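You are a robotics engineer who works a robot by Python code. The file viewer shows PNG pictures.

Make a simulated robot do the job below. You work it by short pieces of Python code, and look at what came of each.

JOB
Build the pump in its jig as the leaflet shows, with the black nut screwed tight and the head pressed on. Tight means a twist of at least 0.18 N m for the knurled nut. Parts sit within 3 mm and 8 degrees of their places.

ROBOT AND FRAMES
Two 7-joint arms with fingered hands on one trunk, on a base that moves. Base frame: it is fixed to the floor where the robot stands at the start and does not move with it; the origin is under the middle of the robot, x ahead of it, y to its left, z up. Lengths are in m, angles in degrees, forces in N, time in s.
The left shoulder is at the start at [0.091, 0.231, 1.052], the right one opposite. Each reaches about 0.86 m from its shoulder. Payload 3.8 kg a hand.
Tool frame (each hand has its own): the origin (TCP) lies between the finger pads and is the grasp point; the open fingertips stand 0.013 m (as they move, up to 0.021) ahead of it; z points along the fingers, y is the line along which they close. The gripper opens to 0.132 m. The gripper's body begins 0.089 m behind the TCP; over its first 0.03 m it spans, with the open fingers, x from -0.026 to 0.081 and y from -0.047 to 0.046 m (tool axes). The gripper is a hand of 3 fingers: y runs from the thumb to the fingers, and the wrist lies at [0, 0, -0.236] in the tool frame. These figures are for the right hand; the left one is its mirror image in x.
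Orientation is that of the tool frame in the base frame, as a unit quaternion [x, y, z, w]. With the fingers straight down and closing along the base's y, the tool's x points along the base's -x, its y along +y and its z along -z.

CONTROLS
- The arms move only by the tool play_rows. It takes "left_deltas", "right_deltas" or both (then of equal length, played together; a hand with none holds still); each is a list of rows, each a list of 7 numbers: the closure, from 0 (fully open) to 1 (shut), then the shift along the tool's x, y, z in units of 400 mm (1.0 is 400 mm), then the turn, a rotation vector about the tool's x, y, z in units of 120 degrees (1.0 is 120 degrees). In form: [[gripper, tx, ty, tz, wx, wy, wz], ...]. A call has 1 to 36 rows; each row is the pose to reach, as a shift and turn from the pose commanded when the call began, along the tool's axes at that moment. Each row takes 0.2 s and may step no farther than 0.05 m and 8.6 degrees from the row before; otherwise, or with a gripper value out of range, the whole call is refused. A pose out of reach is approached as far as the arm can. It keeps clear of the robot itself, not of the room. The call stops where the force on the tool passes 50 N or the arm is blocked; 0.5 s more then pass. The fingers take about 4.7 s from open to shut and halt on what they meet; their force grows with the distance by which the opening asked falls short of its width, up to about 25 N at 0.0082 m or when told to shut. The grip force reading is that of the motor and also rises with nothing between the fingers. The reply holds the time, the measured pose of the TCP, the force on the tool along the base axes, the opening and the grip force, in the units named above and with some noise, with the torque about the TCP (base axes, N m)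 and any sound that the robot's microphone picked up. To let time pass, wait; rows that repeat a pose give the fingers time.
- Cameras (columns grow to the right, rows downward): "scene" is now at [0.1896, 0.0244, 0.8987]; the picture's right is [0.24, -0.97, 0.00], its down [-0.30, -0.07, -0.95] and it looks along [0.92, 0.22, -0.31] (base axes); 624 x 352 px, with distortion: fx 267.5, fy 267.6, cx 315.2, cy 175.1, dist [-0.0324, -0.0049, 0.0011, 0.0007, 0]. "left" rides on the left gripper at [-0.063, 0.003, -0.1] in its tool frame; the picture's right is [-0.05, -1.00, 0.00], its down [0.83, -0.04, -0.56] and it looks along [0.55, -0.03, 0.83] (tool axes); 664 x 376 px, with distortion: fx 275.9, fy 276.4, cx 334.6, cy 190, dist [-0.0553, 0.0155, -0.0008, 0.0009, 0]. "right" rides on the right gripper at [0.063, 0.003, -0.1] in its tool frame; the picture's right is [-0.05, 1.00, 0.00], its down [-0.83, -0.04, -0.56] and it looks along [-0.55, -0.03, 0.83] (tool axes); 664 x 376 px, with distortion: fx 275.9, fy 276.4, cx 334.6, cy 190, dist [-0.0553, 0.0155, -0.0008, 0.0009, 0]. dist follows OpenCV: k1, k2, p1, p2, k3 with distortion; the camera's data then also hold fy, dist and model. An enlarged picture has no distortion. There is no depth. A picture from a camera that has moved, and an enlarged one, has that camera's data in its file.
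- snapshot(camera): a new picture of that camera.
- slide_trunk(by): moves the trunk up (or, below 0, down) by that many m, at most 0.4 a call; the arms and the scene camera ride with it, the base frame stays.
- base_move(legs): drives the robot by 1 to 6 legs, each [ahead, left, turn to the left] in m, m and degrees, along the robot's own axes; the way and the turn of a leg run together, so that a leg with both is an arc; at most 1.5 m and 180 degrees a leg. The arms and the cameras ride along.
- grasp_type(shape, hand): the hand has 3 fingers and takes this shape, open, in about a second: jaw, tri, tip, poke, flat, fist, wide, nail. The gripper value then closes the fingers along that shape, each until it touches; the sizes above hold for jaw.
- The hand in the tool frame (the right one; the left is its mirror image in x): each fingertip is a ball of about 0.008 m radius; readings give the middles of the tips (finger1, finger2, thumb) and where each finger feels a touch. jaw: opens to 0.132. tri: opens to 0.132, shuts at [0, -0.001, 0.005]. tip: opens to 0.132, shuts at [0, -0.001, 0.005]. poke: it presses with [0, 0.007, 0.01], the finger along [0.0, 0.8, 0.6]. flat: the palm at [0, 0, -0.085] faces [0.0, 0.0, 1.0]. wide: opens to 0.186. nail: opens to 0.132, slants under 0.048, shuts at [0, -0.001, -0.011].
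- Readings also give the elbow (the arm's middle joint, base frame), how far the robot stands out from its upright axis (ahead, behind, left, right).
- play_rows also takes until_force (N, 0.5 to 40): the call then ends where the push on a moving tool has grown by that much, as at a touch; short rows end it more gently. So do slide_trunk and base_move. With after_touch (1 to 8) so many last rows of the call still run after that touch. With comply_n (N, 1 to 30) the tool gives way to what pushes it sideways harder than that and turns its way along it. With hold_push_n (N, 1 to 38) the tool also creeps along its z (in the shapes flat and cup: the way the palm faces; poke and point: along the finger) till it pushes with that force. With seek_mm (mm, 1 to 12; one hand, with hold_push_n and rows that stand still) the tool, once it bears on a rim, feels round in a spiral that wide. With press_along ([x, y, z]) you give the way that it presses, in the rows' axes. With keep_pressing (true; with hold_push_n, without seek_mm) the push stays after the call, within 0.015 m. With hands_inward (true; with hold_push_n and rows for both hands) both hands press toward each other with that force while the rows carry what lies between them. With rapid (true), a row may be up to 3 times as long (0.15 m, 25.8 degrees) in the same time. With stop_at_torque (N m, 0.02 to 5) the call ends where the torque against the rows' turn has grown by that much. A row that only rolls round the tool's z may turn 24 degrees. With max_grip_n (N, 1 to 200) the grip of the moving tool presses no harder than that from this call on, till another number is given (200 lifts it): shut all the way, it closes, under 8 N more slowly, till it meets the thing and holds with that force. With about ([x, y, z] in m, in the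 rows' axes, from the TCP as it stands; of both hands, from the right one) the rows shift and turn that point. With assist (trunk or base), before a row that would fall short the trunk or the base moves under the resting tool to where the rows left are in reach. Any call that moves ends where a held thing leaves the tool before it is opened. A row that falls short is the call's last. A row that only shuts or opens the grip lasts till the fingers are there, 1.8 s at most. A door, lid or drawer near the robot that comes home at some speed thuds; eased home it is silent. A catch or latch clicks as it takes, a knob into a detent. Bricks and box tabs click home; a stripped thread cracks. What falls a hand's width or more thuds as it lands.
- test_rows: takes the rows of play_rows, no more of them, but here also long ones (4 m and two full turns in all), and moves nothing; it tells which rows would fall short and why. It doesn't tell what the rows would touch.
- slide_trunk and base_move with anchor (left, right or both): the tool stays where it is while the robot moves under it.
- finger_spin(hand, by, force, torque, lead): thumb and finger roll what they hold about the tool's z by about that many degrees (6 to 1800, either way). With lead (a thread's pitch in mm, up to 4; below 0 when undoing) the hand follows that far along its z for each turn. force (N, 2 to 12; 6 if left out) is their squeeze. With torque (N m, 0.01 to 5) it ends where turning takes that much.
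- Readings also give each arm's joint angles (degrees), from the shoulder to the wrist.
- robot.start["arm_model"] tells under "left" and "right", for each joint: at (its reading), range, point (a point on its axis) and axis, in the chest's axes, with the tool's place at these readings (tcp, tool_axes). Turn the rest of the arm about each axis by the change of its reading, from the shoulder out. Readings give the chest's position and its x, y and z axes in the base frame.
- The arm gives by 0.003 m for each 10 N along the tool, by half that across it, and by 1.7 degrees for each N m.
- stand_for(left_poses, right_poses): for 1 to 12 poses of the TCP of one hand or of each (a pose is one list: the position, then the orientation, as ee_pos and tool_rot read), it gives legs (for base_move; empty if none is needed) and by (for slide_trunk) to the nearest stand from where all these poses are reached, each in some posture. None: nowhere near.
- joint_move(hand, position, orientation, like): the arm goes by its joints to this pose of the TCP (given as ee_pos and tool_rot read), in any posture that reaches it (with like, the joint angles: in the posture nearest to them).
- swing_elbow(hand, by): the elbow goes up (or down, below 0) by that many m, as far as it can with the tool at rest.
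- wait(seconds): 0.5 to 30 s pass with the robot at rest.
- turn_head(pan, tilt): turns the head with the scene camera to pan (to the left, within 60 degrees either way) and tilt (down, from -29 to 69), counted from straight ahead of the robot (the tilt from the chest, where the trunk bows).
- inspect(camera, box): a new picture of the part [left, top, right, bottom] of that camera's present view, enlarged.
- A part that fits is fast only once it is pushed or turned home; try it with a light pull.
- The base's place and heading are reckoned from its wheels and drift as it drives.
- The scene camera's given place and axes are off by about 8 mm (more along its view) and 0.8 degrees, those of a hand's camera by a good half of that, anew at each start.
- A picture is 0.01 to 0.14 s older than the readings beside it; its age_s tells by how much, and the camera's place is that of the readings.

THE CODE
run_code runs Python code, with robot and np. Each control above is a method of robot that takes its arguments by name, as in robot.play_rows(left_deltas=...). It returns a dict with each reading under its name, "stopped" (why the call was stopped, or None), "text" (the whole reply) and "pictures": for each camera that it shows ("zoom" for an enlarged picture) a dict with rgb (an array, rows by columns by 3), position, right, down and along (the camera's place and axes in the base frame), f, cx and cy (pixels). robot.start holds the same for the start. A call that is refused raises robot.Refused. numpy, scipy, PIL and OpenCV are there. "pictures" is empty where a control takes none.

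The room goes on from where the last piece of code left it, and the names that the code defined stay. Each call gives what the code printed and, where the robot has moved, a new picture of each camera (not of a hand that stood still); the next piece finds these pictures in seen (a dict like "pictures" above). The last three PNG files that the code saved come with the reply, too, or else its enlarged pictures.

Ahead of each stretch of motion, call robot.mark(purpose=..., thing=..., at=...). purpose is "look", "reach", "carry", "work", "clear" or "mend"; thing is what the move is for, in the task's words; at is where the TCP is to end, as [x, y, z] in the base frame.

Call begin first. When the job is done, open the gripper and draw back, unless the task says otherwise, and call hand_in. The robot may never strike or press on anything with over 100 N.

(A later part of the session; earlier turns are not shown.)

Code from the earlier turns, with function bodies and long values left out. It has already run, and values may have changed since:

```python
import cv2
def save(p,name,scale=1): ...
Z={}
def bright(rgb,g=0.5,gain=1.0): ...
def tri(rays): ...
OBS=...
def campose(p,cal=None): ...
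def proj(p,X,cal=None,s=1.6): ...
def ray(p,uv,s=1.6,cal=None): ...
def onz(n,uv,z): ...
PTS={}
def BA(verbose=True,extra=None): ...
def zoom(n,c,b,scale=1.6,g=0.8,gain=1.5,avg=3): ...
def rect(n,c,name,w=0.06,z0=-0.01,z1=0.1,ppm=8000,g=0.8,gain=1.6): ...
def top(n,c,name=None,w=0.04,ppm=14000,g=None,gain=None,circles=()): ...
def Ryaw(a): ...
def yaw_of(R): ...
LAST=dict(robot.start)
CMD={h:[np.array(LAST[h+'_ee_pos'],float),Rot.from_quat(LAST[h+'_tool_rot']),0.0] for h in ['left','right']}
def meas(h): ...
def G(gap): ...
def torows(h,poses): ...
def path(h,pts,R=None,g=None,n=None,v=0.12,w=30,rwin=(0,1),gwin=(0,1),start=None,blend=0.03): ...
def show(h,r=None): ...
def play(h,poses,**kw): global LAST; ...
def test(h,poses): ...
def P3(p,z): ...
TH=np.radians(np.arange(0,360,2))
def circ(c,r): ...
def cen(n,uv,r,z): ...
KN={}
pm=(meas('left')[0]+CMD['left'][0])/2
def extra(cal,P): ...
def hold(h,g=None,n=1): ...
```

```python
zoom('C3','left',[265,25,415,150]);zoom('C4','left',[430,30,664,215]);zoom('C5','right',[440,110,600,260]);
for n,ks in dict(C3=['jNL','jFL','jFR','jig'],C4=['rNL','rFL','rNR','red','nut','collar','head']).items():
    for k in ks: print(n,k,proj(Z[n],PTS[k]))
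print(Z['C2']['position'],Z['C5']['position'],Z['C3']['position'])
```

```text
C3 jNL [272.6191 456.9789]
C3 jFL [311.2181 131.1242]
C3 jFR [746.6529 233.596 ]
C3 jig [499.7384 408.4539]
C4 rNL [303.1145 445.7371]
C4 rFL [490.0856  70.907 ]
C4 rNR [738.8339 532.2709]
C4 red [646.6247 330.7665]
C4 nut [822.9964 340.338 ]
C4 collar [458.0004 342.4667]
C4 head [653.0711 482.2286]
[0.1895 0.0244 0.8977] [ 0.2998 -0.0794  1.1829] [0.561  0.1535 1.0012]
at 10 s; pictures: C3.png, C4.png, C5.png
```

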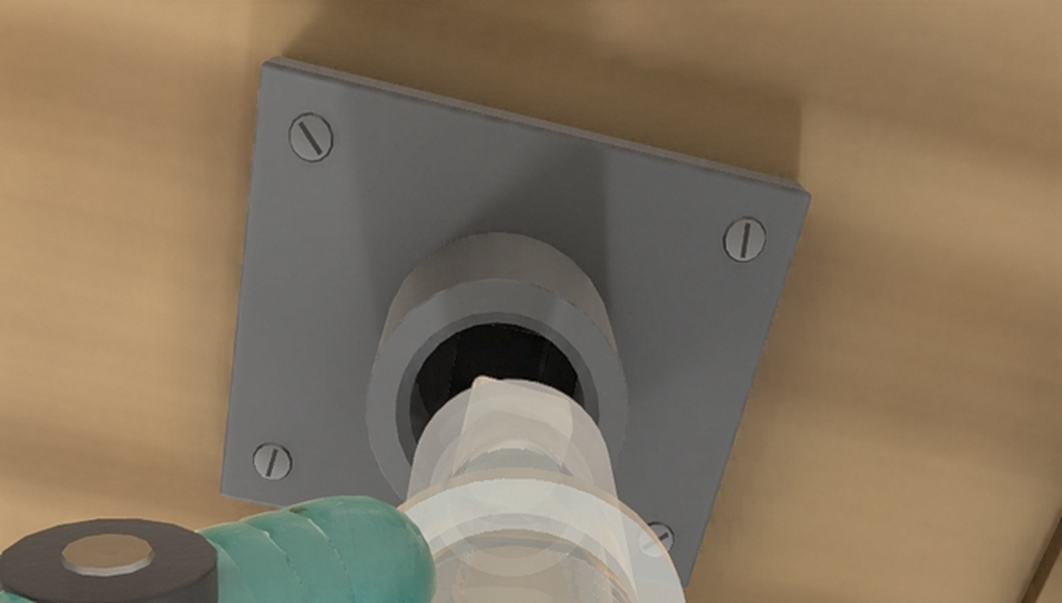

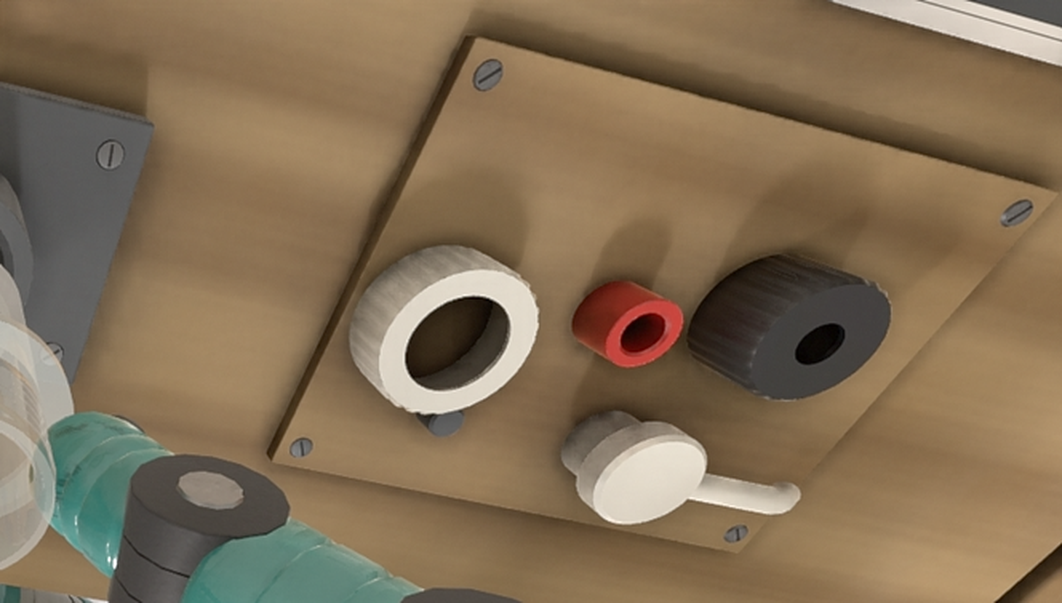

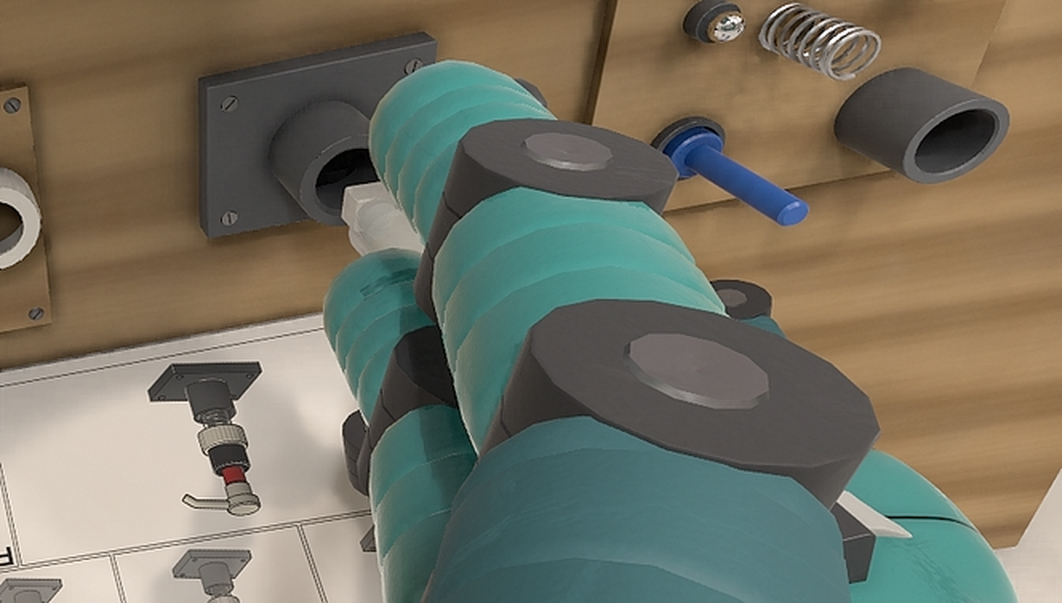

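```python
for k,uv in dict(jNL=(272,461.5),jFL=(310.5,137),jFR=(744.5,240),jNR=(656,540)).items(): OBS[k]['C3']=uv
for k,uv in dict(rNL=(301,447),rFL=(487.5,74.5),rNR=(735.5,533.5),rFR=(1016.5,212.5),red=(645,333),nut=(819.5,344),collar=(457,343.5)).items(): OBS[k]['C4']=uv
BA(extra=extra)
def ov(n,items,name=None,crop=None):
    p=Z[n]; im=cv2.resize(bright(p['rgb'],p.get('g',.8),p.get('gain',1.5)),None,fx=1.6,fy=1.6,interpolation=cv2.INTER_CUBIC)
    for c,r,col in items:
        for q in proj(p,circ(c,r)[::3]): cv2.circle(im,(int(round(q[0]*8)),int(round(q[1]*8))),8,col,-1,cv2.LINE_AA,3)
    if crop: im=im[crop[1]:crop[3],crop[0]:crop[2]]
    if name: save(im,name)
    return im
J=PTS['jig']
bt=tri([ray(Z['C1'],cen('C1',(517.5,459.5),0.0122,0.906)),ray(Z['C2'],(503,84))]);print(bt, bt[0]-J)
b=bt[0]
GR=(0,255,0);RD=(255,0,0)
items=[(J,0.0199,GR),(J,0.0153,GR),(b,0.0123,RD),(b-[0,0,0.0215],0.0175,RD),(b-[0,0,0.0695],0.0127,RD)]
ov('C1',items,'o1.png');ov('C2',items,'o2.png');
```

```text
scene [-6.7005  7.7437 -9.3254] [0.0591 0.039  0.0535] sd [0.9815 1.3071 0.744 ]
left [-2.1791  2.6625  3.0729] [ 0.445  -0.0335  0.1716] sd [0.808  0.8297 0.9566]
right [0.66   0.625  0.4979] [ 0.1213 -0.0148  0.2358] sd [1.1581 1.6893 1.2039]
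jNL [0.4669 0.1632 0.771 ] sd [0.6 0.6 0.8] {'h': 0.2, 'm': 0.2, 'n': 0.1, 'C3': 0.1}
jNR [0.4786 0.0921 0.771 ] sd [0.7 0.7 0.8] {'h': 0.2, 'm': 0.2, 'n': 0.1, 'C3': 0.2}
jFL [0.5203 0.172  0.771 ] sd [0.7 0.7 0.8] {'h': 0.1, 'n': 0.0, 'C3': 0.0}
jFR [0.5318 0.1007 0.771 ] sd [0.7 0.7 0.8] {'h': 0.1, 'm': 0.1, 'C3': 0.1}
lNL [0.4153 0.3802 0.7649] sd [0.6 0.6 0.8] {'g': 0.2, 'k': 0.1, 'l': 0.1}
lNR [0.4372 0.2457 0.7649] sd [0.6 0.6 0.8] {'g': 0.1, 'k': 0.2, 'l': 0.2, 'A1': 0.1}
rNL [0.4767 0.0046 0.7649] sd [0.7 0.7 0.8] {'i': 0.1, 'j': 0.2, 'o': 0.1, 'C4': 0.2}
rNR [ 0.5018 -0.1494  0.765 ] sd [0.9 0.9 0.8] {'i': 0.2, 'j': 0.1, 'C4': 0.2}
rFL [0.5814 0.0217 0.7649] sd [0.8 0.8 0.8] {'i': 0.1, 'j': 0.1, 'C4': 0.0}
rFR [ 0.6067 -0.1325  0.765 ] sd [0.9 1.  0.8] {'i': 0.3, 'j': 0.1, 'C4': 0.0}
ball [0.4555 0.2771 0.7769] sd [0.6 0.6 0.9] {'g': 0.4, 'k': 0.4, 'l': 0.2, 'A1': 0.3}
pist [0.5118 0.2899 0.826 ] sd [0.9 1.  0.9] {'g': 0.3, 'k': 0.2}
pegL [0.4431 0.352  0.7761] sd [0.6 0.6 0.8] {'g': 0.1, 'k': 0.0, 'l': 0.3, 'A3': 0.3}
pegR [ 0.5027 -0.0248  0.774 ] sd [0.8 0.8 0.9] {'i': 0.1, 'j': 0.1, 'o': 0.1}
red [ 0.5453 -0.0516  0.7804] sd [0.8 0.8 0.9] {'i': 0.1, 'j': 0.1, 'C4': 0.1}
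nut [ 0.5602 -0.0906  0.7872] sd [0.9 0.9 0.9] {'i': 0.1, 'j': 0.1, 'C4': 0.1}
collar [ 0.5247 -0.0046  0.7828] sd [0.8 0.8 0.9] {'i': 0.1, 'j': 0.2, 'C4': 0.1}
head [ 0.5114 -0.0808  0.789 ] sd [1.  0.9 1. ] {'i': 0.1, 'j': 0.1}
body [0.4989 0.3671 0.8545] sd [0.7 0.7 0.8] {'g': 0.1, 'k': 0.8, 'A3': 0.5}
spring [0.4609 0.3095 0.7993] sd [0.6 0.6 0.8] {'g': 0.2, 'k': 0.0, 'l': 0.1, 'A1': 0.2}
jig [0.4997 0.1319 0.8043] sd [0.8 0.8 0.9] {'h': 0.2, 'n': 0.1}
lFR [0.5422 0.2631 0.765 ] sd [0.8 0.7 0.8] {'g': 0.2, 'A1': 0.2}
A_f1 [0.4859 0.3956 0.8845] sd [0.7 0.7 0.8] {'A1': 0.1, 'A2': 0.1}
A_f2 [0.4682 0.3805 0.8843] sd [0.7 0.7 0.8] {'A1': 0.2, 'A2': 0.2}
A_th [0.5182 0.3407 0.8851] sd [0.8 0.8 0.8] {'A1': 0.3, 'A2': 0.2}
(array([0.5021, 0.1313, 0.9062]), [np.float64(0.2), np.float64(0.2)]) [ 0.0024 -0.0006  0.1019]
at 10 s; pictures: o1.png, o2.png
```

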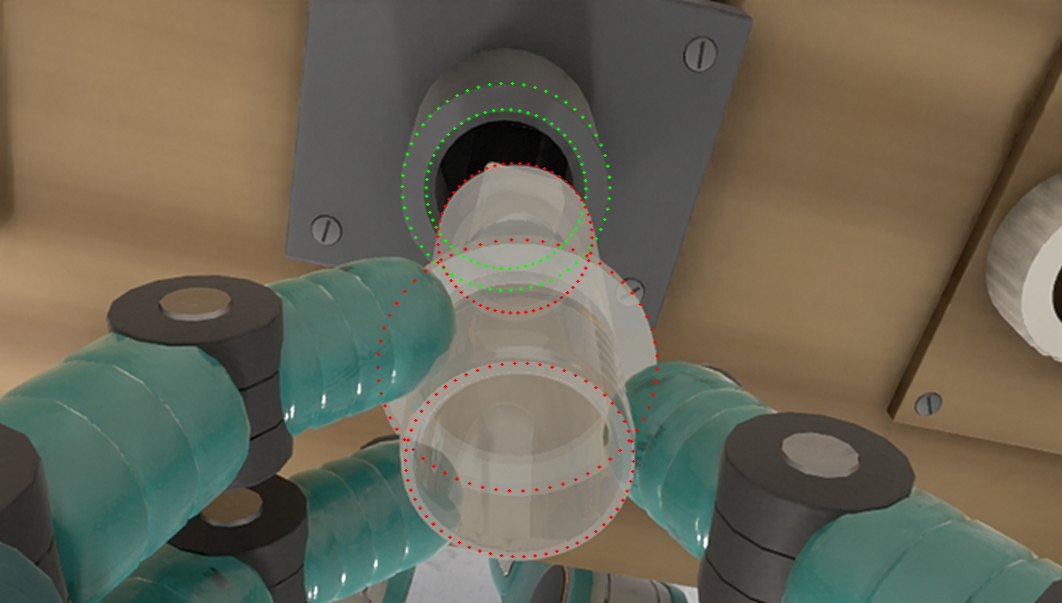

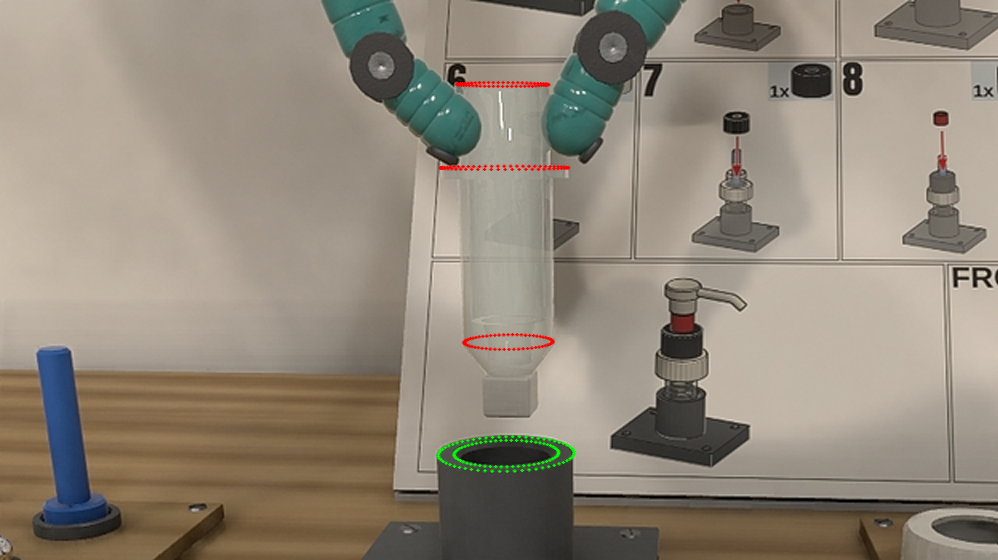

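```python
JC=np.array([0.4995,0.1321])
robot.mark(purpose='carry',thing='pump body',at=[0.4987,0.1296,0.855])
r=play('left',path('left',[[0.4987,0.1296,0.889],[0.4987,0.1296,0.850]],v=0.02,blend=0.005),until_force=4)
zoom('D1','left',[250,60,430,220]);zoom('D2','scene',[240,90,350,200]);
save(rect('D2',P3(JC,0),None,0.07,0.77,0.89,7000),'r1.png')
```

```text
t 13.5 stopped stopped in row 13 (left hand): the force on the tool changed by as much as was asked; the commanded pose now lies on the row's line, as far along as the tool got | pos [0.4995 0.1295 0.8559] cmd [0.4995 0.1295 0.8559] yaw 18.76 z [-0.0023  0.0016 -1.    ]
  F [0.8, 0.4, 0.9] T [-0.01, -0.05, 0.0] gap 0.0185 grip 12.1 tips [[-0.0124, 0.0177, 0.0047], [0.0121, 0.016, 0.0052], [0.0001, -0.0166, 0.0043]] j [138.2, 63.6, -101.4, 106.5, -70.9, 75.2, -4.9]
   {'left_touch': [[-0.0079, 0.013, 0.0052], [0.0079, 0.0114, 0.005], [-0.0002, -0.0113, 0.004]], "left joints allow a turn about the tool's z of": [170.0, -200.0], 'stopped in row 13 (left hand)': "the force on the tool changed by as much as was asked; the commanded pose now lies on the row's line, as far along as the tool got"}
at 13 s; pictures: scene, left, D1.png, D2.png, r1.png
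```

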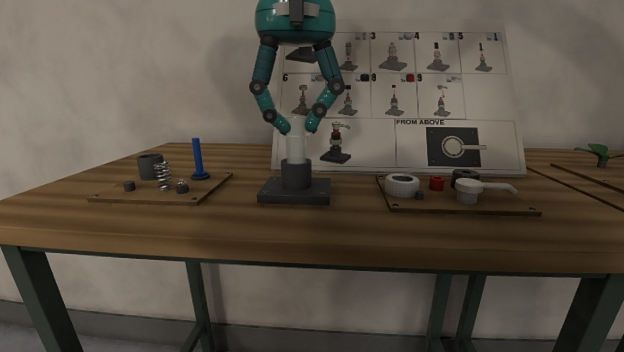

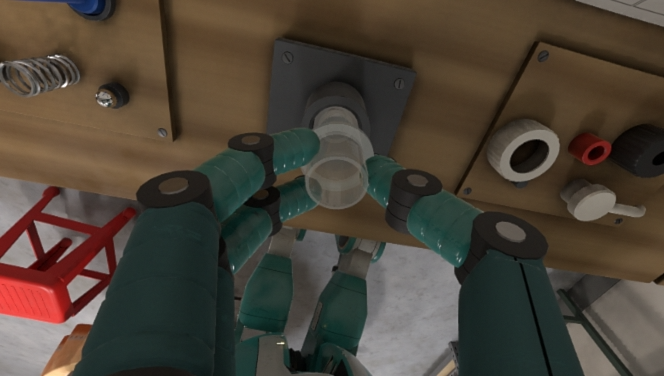

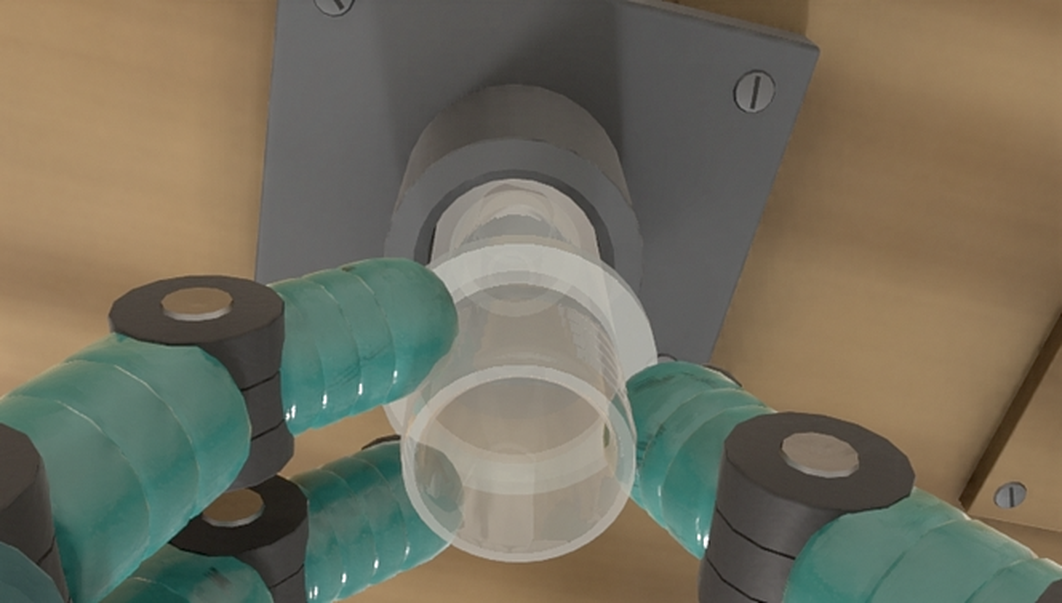

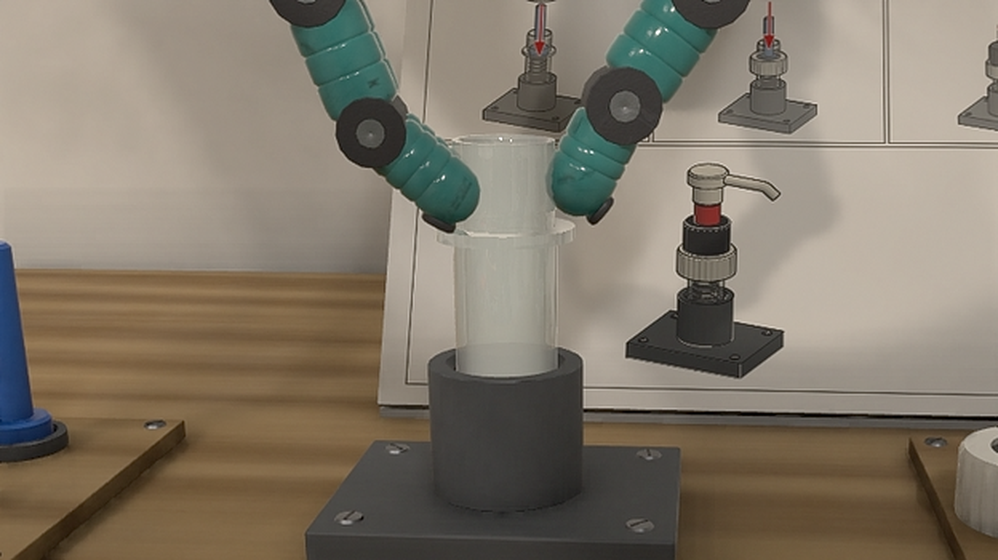

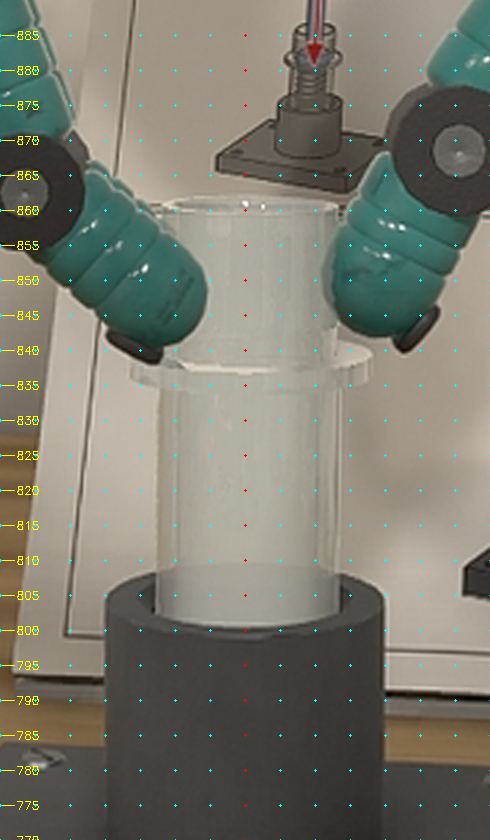

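```python
def play(h,poses,**kw):
    global LAST
    p_start=CMD[h][0].copy()
    r=robot.play_rows(**{h+'_deltas':torows(h,poses)},**kw); LAST=r
    CMD[h]=[poses[-1][0].copy(),poses[-1][1],poses[-1][2]]
    if r['stopped'] or any(k in kw for k in ['hold_push_n','comply_n']):
        CMD[h][0][2]=meas(h)[0][2]+ZB[h]   # only used on upright presses
    show(h); return r
ZB=dict(left=0.0006,right=0.0)
CMD['left']=[np.array([0.4987,0.1296,0.8563]),Ryaw(18.5),G(0.0185)]
o,Rc=campose(Z['A1']); MID={'left':Rc.T@(((PTS['A_f1']+PTS['A_f2'])/2+PTS['A_th'])/2-o)}
def mid(n):
    o,Rc=campose(Z[n]); return o+Rc@MID[Z[n]['cam']]
print('mid at C1',mid('C1'),'body',b,' D1',mid('D1'))
def yv(a): return np.array([-np.sin(np.radians(a)),np.cos(np.radians(a)),0])
def xv(a): return np.array([np.cos(np.radians(a)),np.sin(np.radians(a)),0])
robot.mark(purpose='clear',thing='pump body',at=[0.4987,0.1296,0.89])
r=play('left',hold('left',G(0.036)))
tb=PTS['ball']-0.0036*yv(79)-[0.0003,0.001,0]
robot.mark(purpose='reach',thing='ball',at=[tb[0],tb[1],0.784])
r=play('left',path('left',[[0.4987,0.1296,0.90],P3(tb,0.89),P3(tb,0.822)],Ryaw(79),G(0.024),v=0.10,rwin=(0.2,0.8),gwin=(0.3,0.8),blend=[0.025,0.04]))
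zoom('E1','left',[250,70,450,220]);zoom('E2','scene',[120,100,250,210]);
print(mid('E1'),proj(Z['E1'],PTS['ball']))
```

```text
mid at C1 [0.5014 0.1304 0.8959] body [0.5021 0.1313 0.9062]  D1 [0.498  0.1303 0.8513]
t 14.7 stopped None | pos [0.4996 0.1296 0.8555] cmd [0.4987 0.1296 0.8563] yaw 18.76 z [-0.0039 -0.0007 -1.    ]
  F [0.2, 0.1, -0.4] T [0.02, 0.02, 0.03] gap 0.036 grip 0.1 tips [[-0.0121, 0.0262, 0.0048], [0.0125, 0.0262, 0.0048], [-0.0004, -0.0269, 0.0044]] j [138.2, 63.6, -101.4, 106.5, -70.9, 75.2, -4.9]
   {'left_mean force': [0.02, -0.05, 0.56], 'right_mean force': [0.09, -0.17, -0.22], "left joints allow a turn about the tool's z of": [170.0, -200.0]}
t 18.4 stopped None | pos [0.4583 0.2771 0.8232] cmd [0.4588 0.2754 0.822 ] yaw 78.97 z [-0.0015 -0.0013 -1.    ]
  F [-0.2, -0.5, 0.4] T [0.01, -0.01, -0.02] gap 0.0249 grip 0.1 tips [[-0.0124, 0.0203, 0.0049], [0.0123, 0.021, 0.0048], [-0.0004, -0.0205, 0.0046]] j [137.5, 88.3, -110.2, 119.2, -77.6, 72.3, 42.6]
   {"left joints allow a turn about the tool's z of": [210.0, -130.0]}
[0.4593 0.2763 0.8173] [451.47   269.2085]
at 18 s; pictures: scene, left, E1.png, E2.png
```

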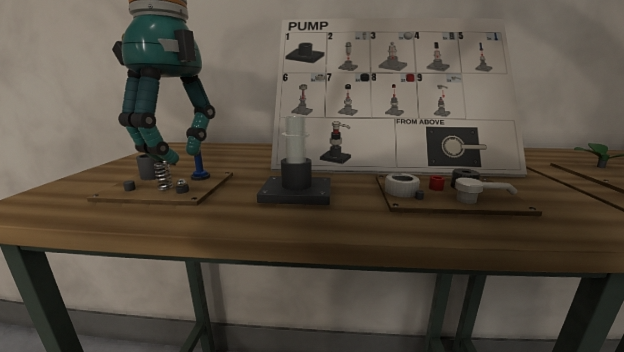

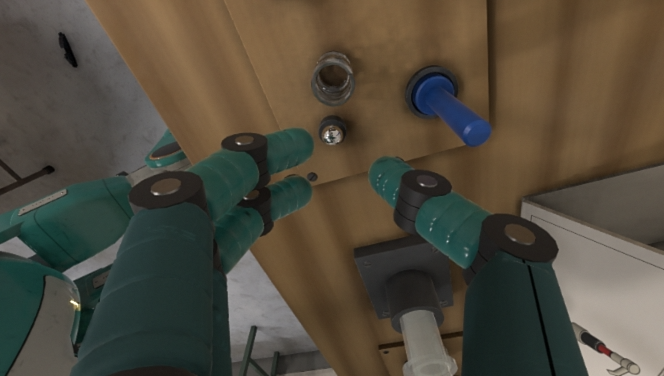

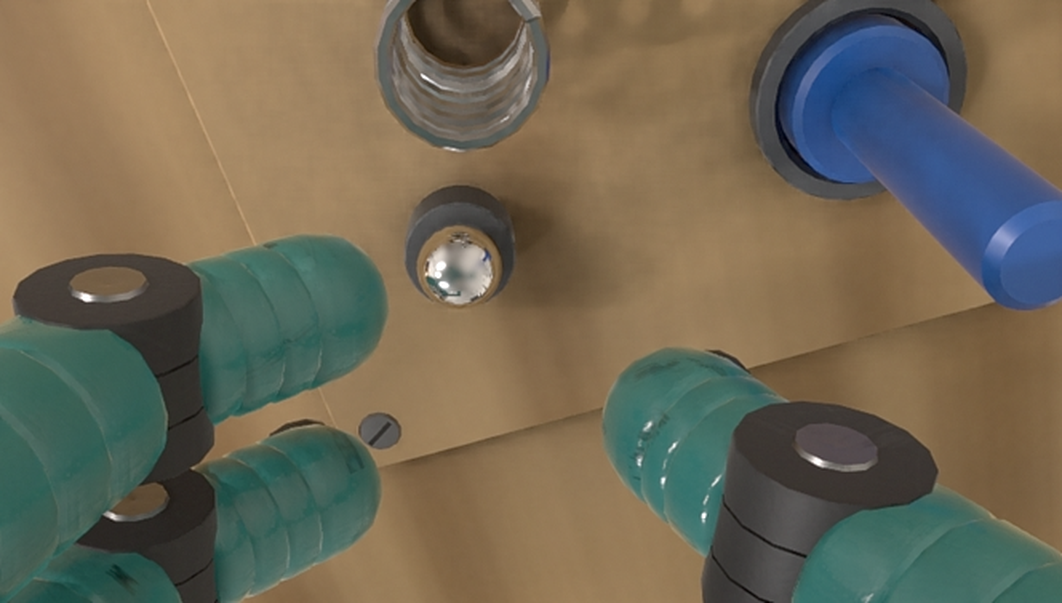

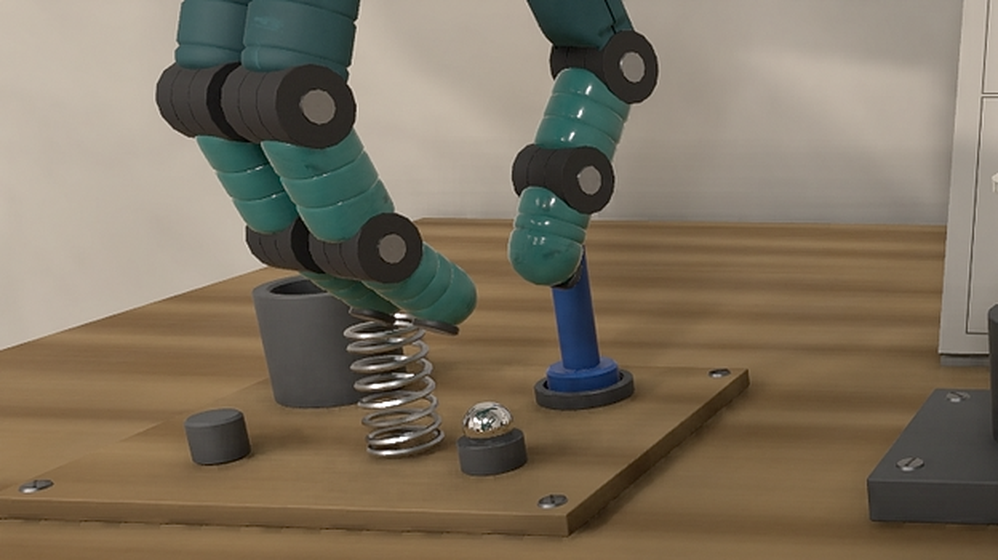

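```python
zoom('E3','left',[290,35,510,195]);
for k in ['lNR','spring','pist','ball']: print(k,proj(Z['E3'],PTS[k]),proj(Z['E2'],PTS[k]))
m=mid('E1')
bl=tri([ray(Z['E1'],(460.5,266)),ray(Z['E2'],(488,425))]);print('ball',bl,'mid',m)
th=tri([ray(Z['E1'],(674,420)),ray(Z['E2'],(545,254))]);print('thumb',th, m-0.0206*yv(79))
f2=tri([ray(Z['E1'],(315,488)),ray(Z['E2'],(441,293))]);print('f2',f2, m+0.0206*yv(79)-0.012*xv(79))
print('lNR',tri([ray(Z['E1'],(379.5,431)),ray(Z['E2'],(552,500.5))]),PTS['lNR'])
```

```text
lNR [194.5432 537.0319] [552.423 501.063]
spring [268.6442 194.0452] [384.5281 326.0036]
pist [796.2395 380.2106] [559.3477 197.2869]
ball [267.5567 386.4231] [487.7355 421.4684]
ball (array([0.4564, 0.2774, 0.7758]), [np.float64(0.5), np.float64(0.5)]) mid [0.4593 0.2763 0.8173]
thumb (array([0.4802, 0.2721, 0.8167]), [np.float64(0.0), np.float64(0.0)]) [0.4795 0.2723 0.8173]
f2 (array([0.4386, 0.2688, 0.8162]), [np.float64(0.3), np.float64(0.3)]) [0.4368 0.2684 0.8173]
lNR (array([0.4382, 0.2461, 0.7648]), [np.float64(0.4), np.float64(0.4)]) [0.4372 0.2457 0.7649]
at 18 s; pictures: E3.png
```

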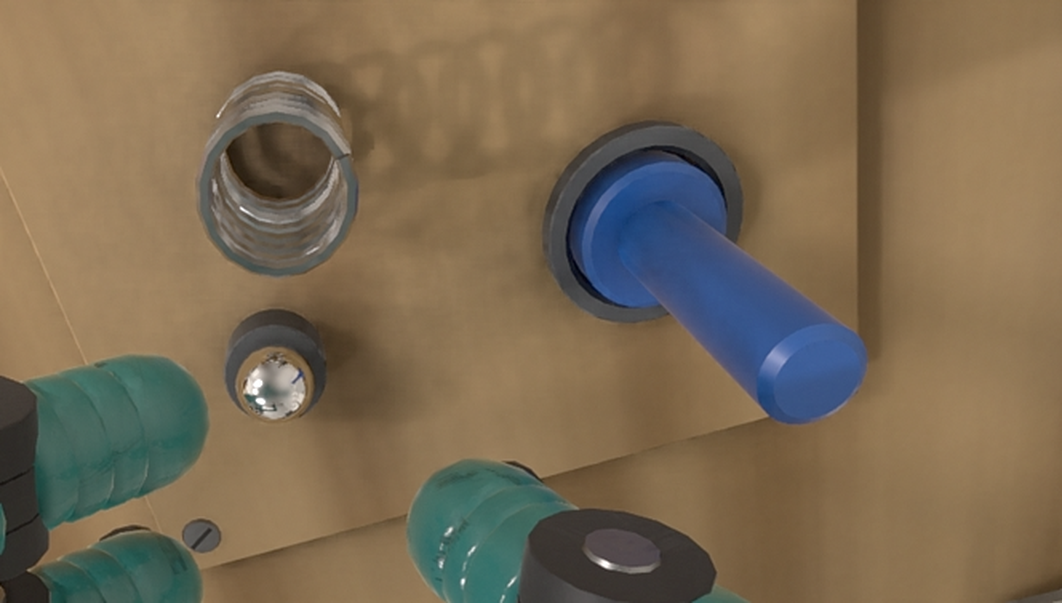

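```python
robot.mark(purpose='reach',thing='ball',at=[0.4593,0.2756,0.784])
r=play('left',path('left',[[0.4593,0.2756,0.81],[0.4593,0.2756,0.7842]],None,G(0.017),n=7),until_force=3)
zoom('F0','scene',[140,140,230,205]);
if not r['stopped']:
    r=play('left',hold('left',1.0),max_grip_n=3)
zoom('F1','left',[270,110,410,220]);zoom('F2','scene',[140,140,230,205]);
```

```text
t 20.5 stopped None | pos [0.4591 0.275  0.7845] cmd [0.4593 0.2756 0.7842] yaw 78.97 z [-0.0015 -0.0013 -1.    ]
  F [1.4, 0.0, -0.1] T [-0.01, -0.04, 0.05] gap 0.0163 grip 0.0 tips [[-0.012, 0.0173, 0.005], [0.0115, 0.0167, 0.0063], [-0.0002, -0.0174, 0.0039]] j [133.7, 86.1, -113.2, 119.1, -81.5, 66.5, 44.0]
   {"left joints allow a turn about the tool's z of": [210.0, -130.0]}
t 21.8 stopped None | pos [0.4595 0.2755 0.7846] cmd [0.4593 0.2756 0.7842] yaw 78.97 z [-0.0015 -0.0013 -1.    ]
  F [-2.1, 0.1, 2.7] T [0.01, 0.02, 0.02] gap 0.0 grip 2.9 tips [[-0.012, 0.0102, 0.0063], [0.0121, 0.0079, 0.0043], [-0.0004, -0.009, 0.0033]] j [133.8, 86.2, -113.2, 119.1, -81.4, 66.7, 44.0]
   {'left_mean force': [-1.55, -0.08, 1.13], 'left_touch': [[-0.0063, 0.0071, 0.0089], [0.0053, 0.006, 0.0097], [0.0001, -0.0024, 0.0064]], 'right_mean force': [-0.27, 0.0, 0.02], "left joints allow a turn about the tool's z of": [210.0, -130.0]}
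at 22 s; pictures: scene, left, F0.png, F1.png, F2.png
```

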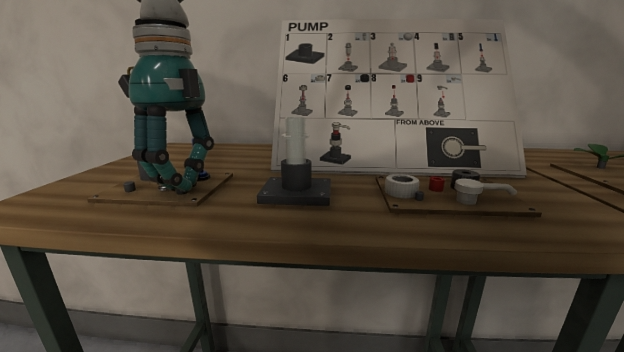

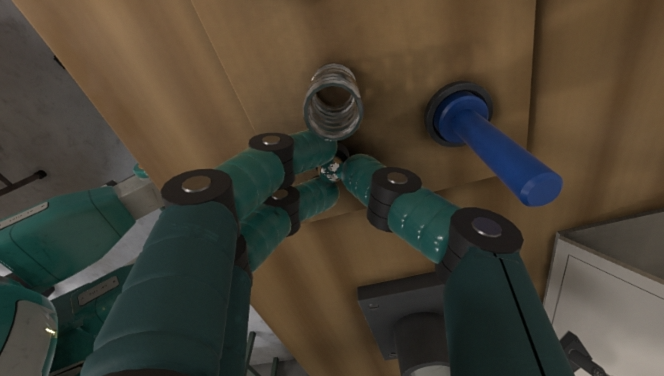

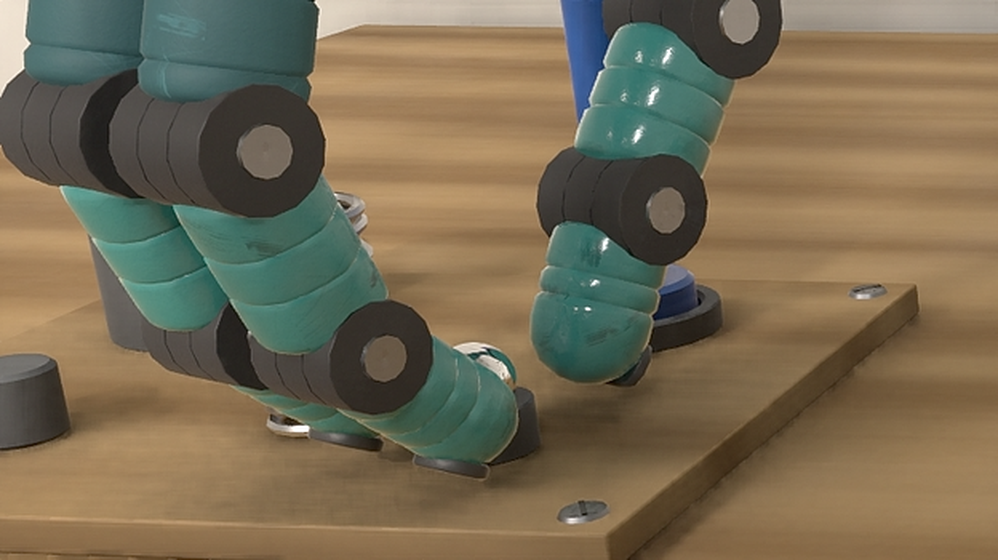

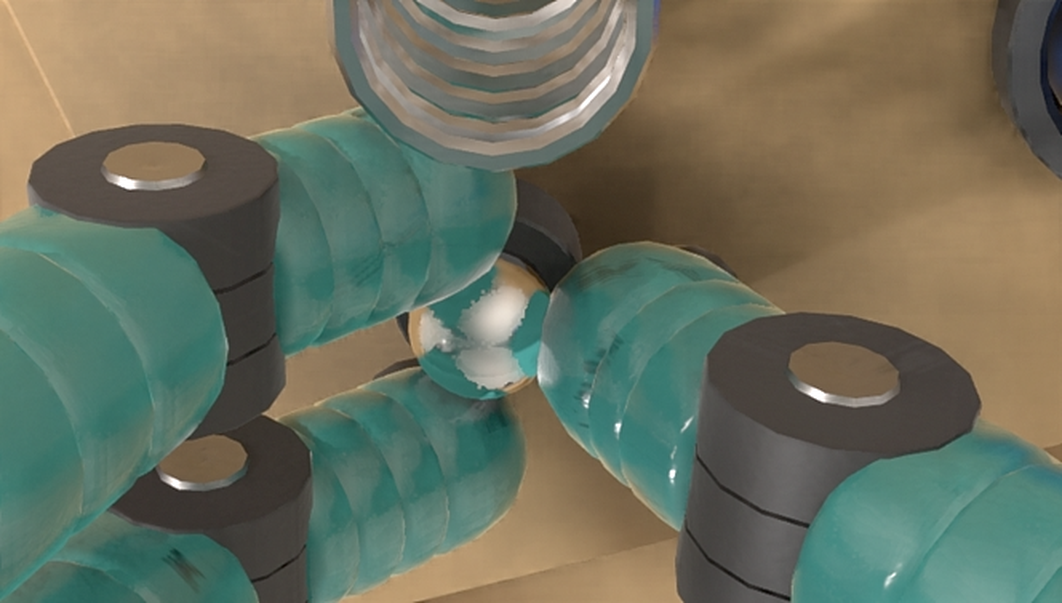

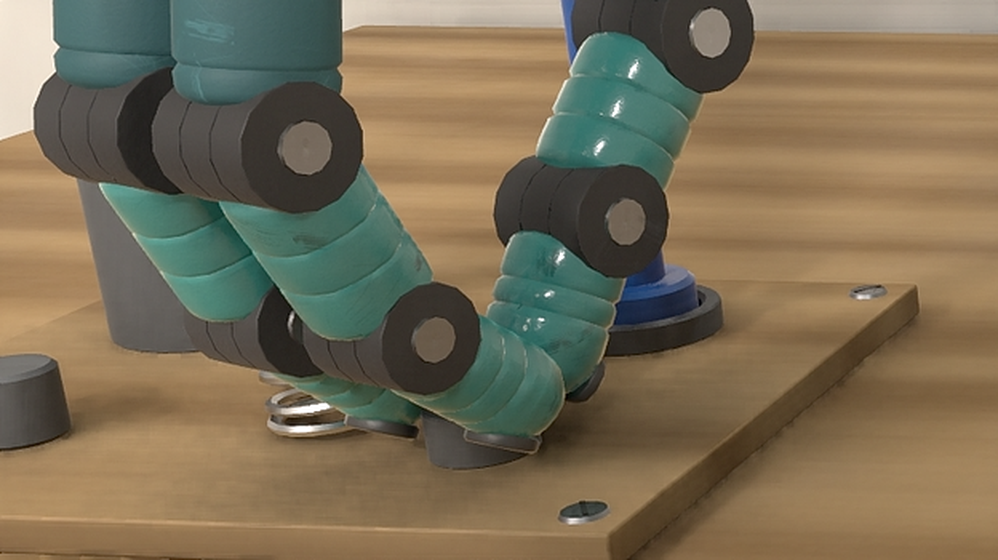

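```python
robot.mark(purpose='carry',thing='ball',at=[0.5015,0.1285,0.878])
r=play('left',path('left',[[0.4592,0.2756,0.7892]],n=3))
zoom('G1','left',[270,110,410,220]);zoom('G2','scene',[140,140,230,205]);
```

```text
t 22.7 stopped None | pos [0.4593 0.2761 0.787 ] cmd [0.4592 0.2756 0.7892] yaw 78.97 z [-0.0015 -0.0013 -1.    ]
  F [-2.9, -2.0, -1.6] T [-0.05, 0.06, 0.01] gap 0.0 grip 2.9 tips [[-0.012, 0.0102, 0.0063], [0.012, 0.008, 0.0066], [-0.0004, -0.009, 0.0033]] j [134.0, 86.4, -112.9, 119.1, -81.0, 67.1, 43.8]
   {'left_touch': [[-0.0062, 0.0087, 0.0091], [0.0059, 0.0056, 0.0117], [0.0006, -0.0009, 0.0062]], "left joints allow a turn about the tool's z of": [210.0, -130.0]}
at 23 s; pictures: scene, G1.png, G2.png
```

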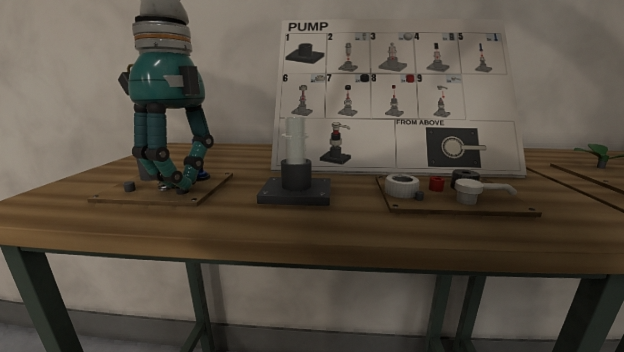

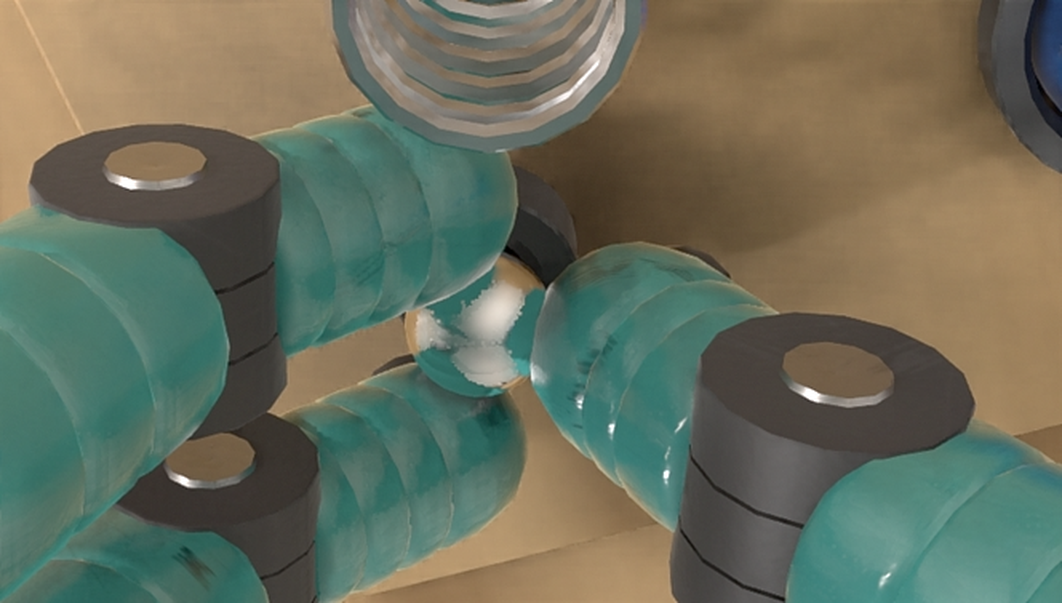

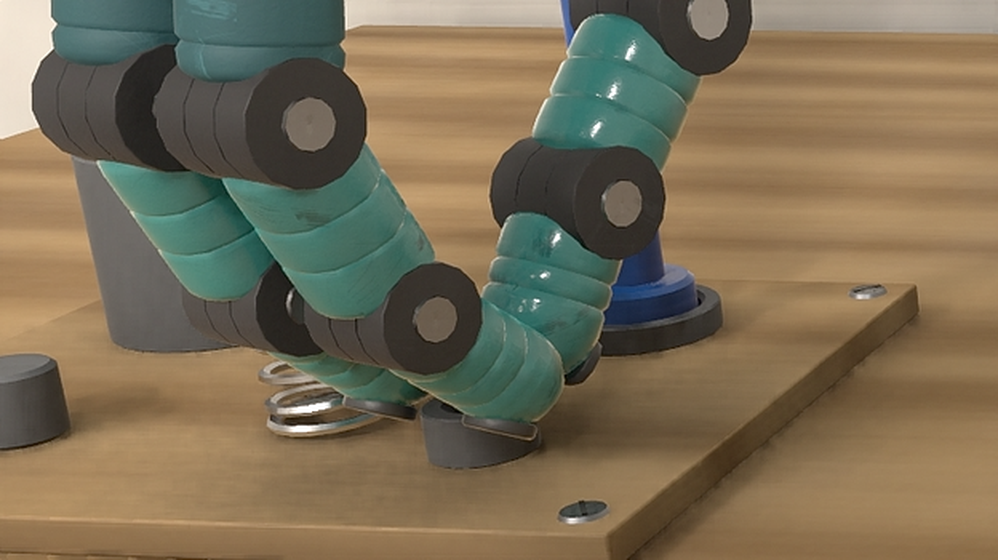

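```python
r=play('left',path('left',[[0.4586,0.2753,0.798]],n=4))
zoom('G1','left',[270,110,410,220]);zoom('G2','scene',[140,130,230,195]);
```

```text
t 23.8 stopped None | pos [0.4588 0.2756 0.7962] cmd [0.4586 0.2753 0.798 ] yaw 78.97 z [-0.0003 -0.0028 -1.    ]
  F [0.0, 0.6, 0.3] T [0.03, 0.01, 0.02] gap 0.0 grip 2.7 tips [[-0.012, 0.0102, 0.0063], [0.0121, 0.0064, 0.0056], [-0.0004, -0.009, 0.0033]] j [134.9, 87.0, -112.2, 119.2, -80.2, 68.5, 43.5]
   {'left_touch': [[-0.006, 0.0067, 0.0055], [0.0054, 0.006, 0.0057], [0.0, -0.0017, 0.0047]], "left joints allow a turn about the tool's z of": [210.0, -130.0]}
at 24 s; pictures: scene, left, G1.png, G2.png
```

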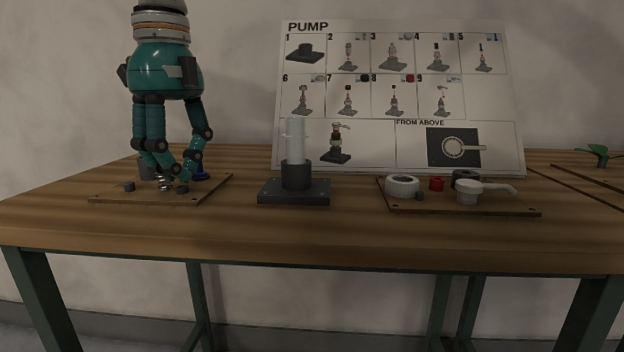

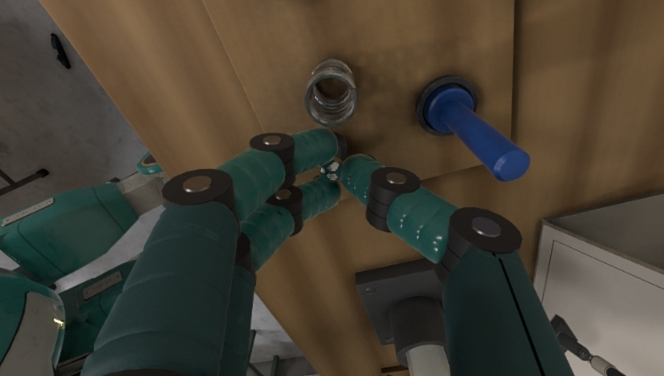

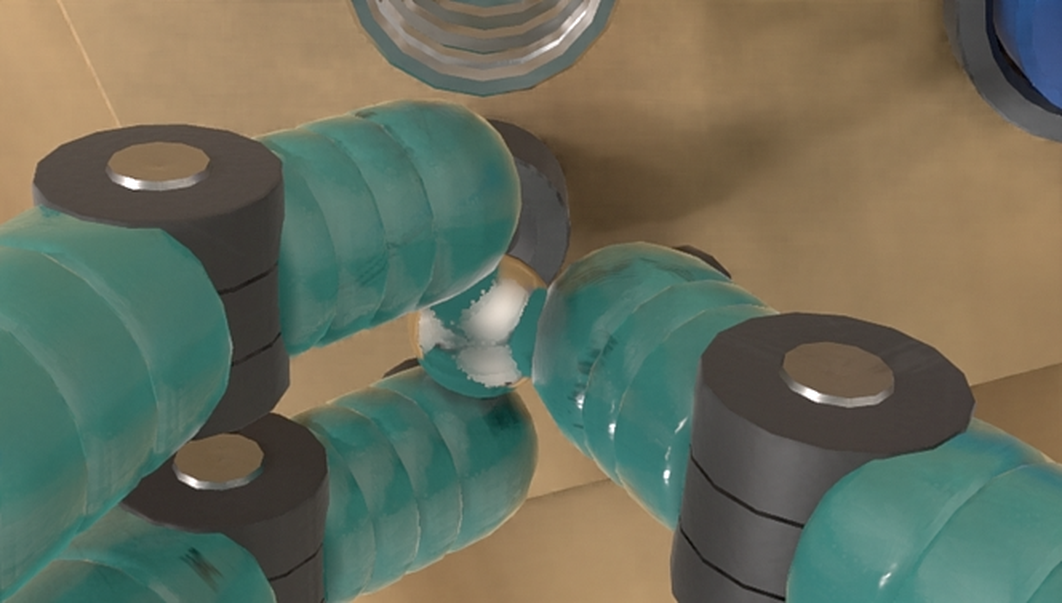

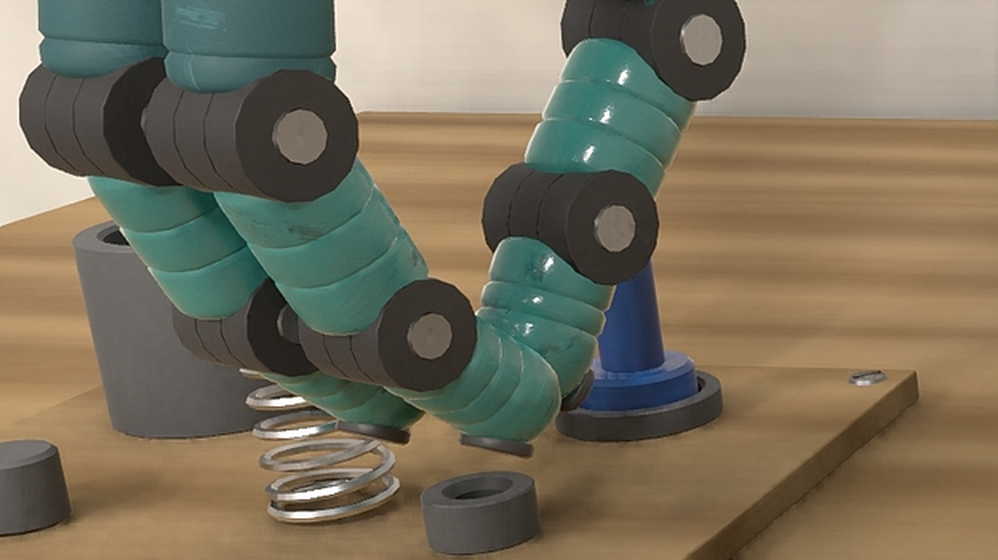

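```python
t=P3(JC,0)-0.0042*yv(40)-[0,0.001,0]
robot.mark(purpose='carry',thing='ball',at=[t[0],t[1],0.878])
r=play('left',path('left',[[0.4586,0.2753,0.895],P3(t,0.90),P3(t,0.882)],Ryaw(40),v=0.08,rwin=(0.35,0.9),blend=[0.05,0.018]))
zoom('H1','left',[270,100,410,220]);zoom('H2','scene',[245,85,349,165]);
save(rect('H2',P3(JC,0),None,0.07,0.81,0.90,8000),'r1.png');print(mid('H1'))
```

```text
t 27.3 stopped None | pos [0.5026 0.128  0.8804] cmd [0.5022 0.1279 0.882 ] yaw 39.88 z [-0.0007  0.0019 -1.    ]
  F [0.0, -0.4, -0.1] T [-0.05, -0.02, 0.03] gap 0.0 grip 3.2 tips [[-0.012, 0.0102, 0.0063], [0.0121, 0.0064, 0.0056], [-0.0004, -0.009, 0.0033]] j [140.8, 63.7, -100.6, 104.8, -68.4, 77.7, 15.0]
   {'left_touch': [[-0.0065, 0.0074, 0.0058], [0.0047, 0.0053, 0.0069], [0.0007, -0.0027, 0.0047]], "left joints allow a turn about the tool's z of": [190.0, -170.0]}
[0.5026 0.1283 0.876 ]
at 27 s; pictures: scene, left, H1.png, H2.png, r1.png
```

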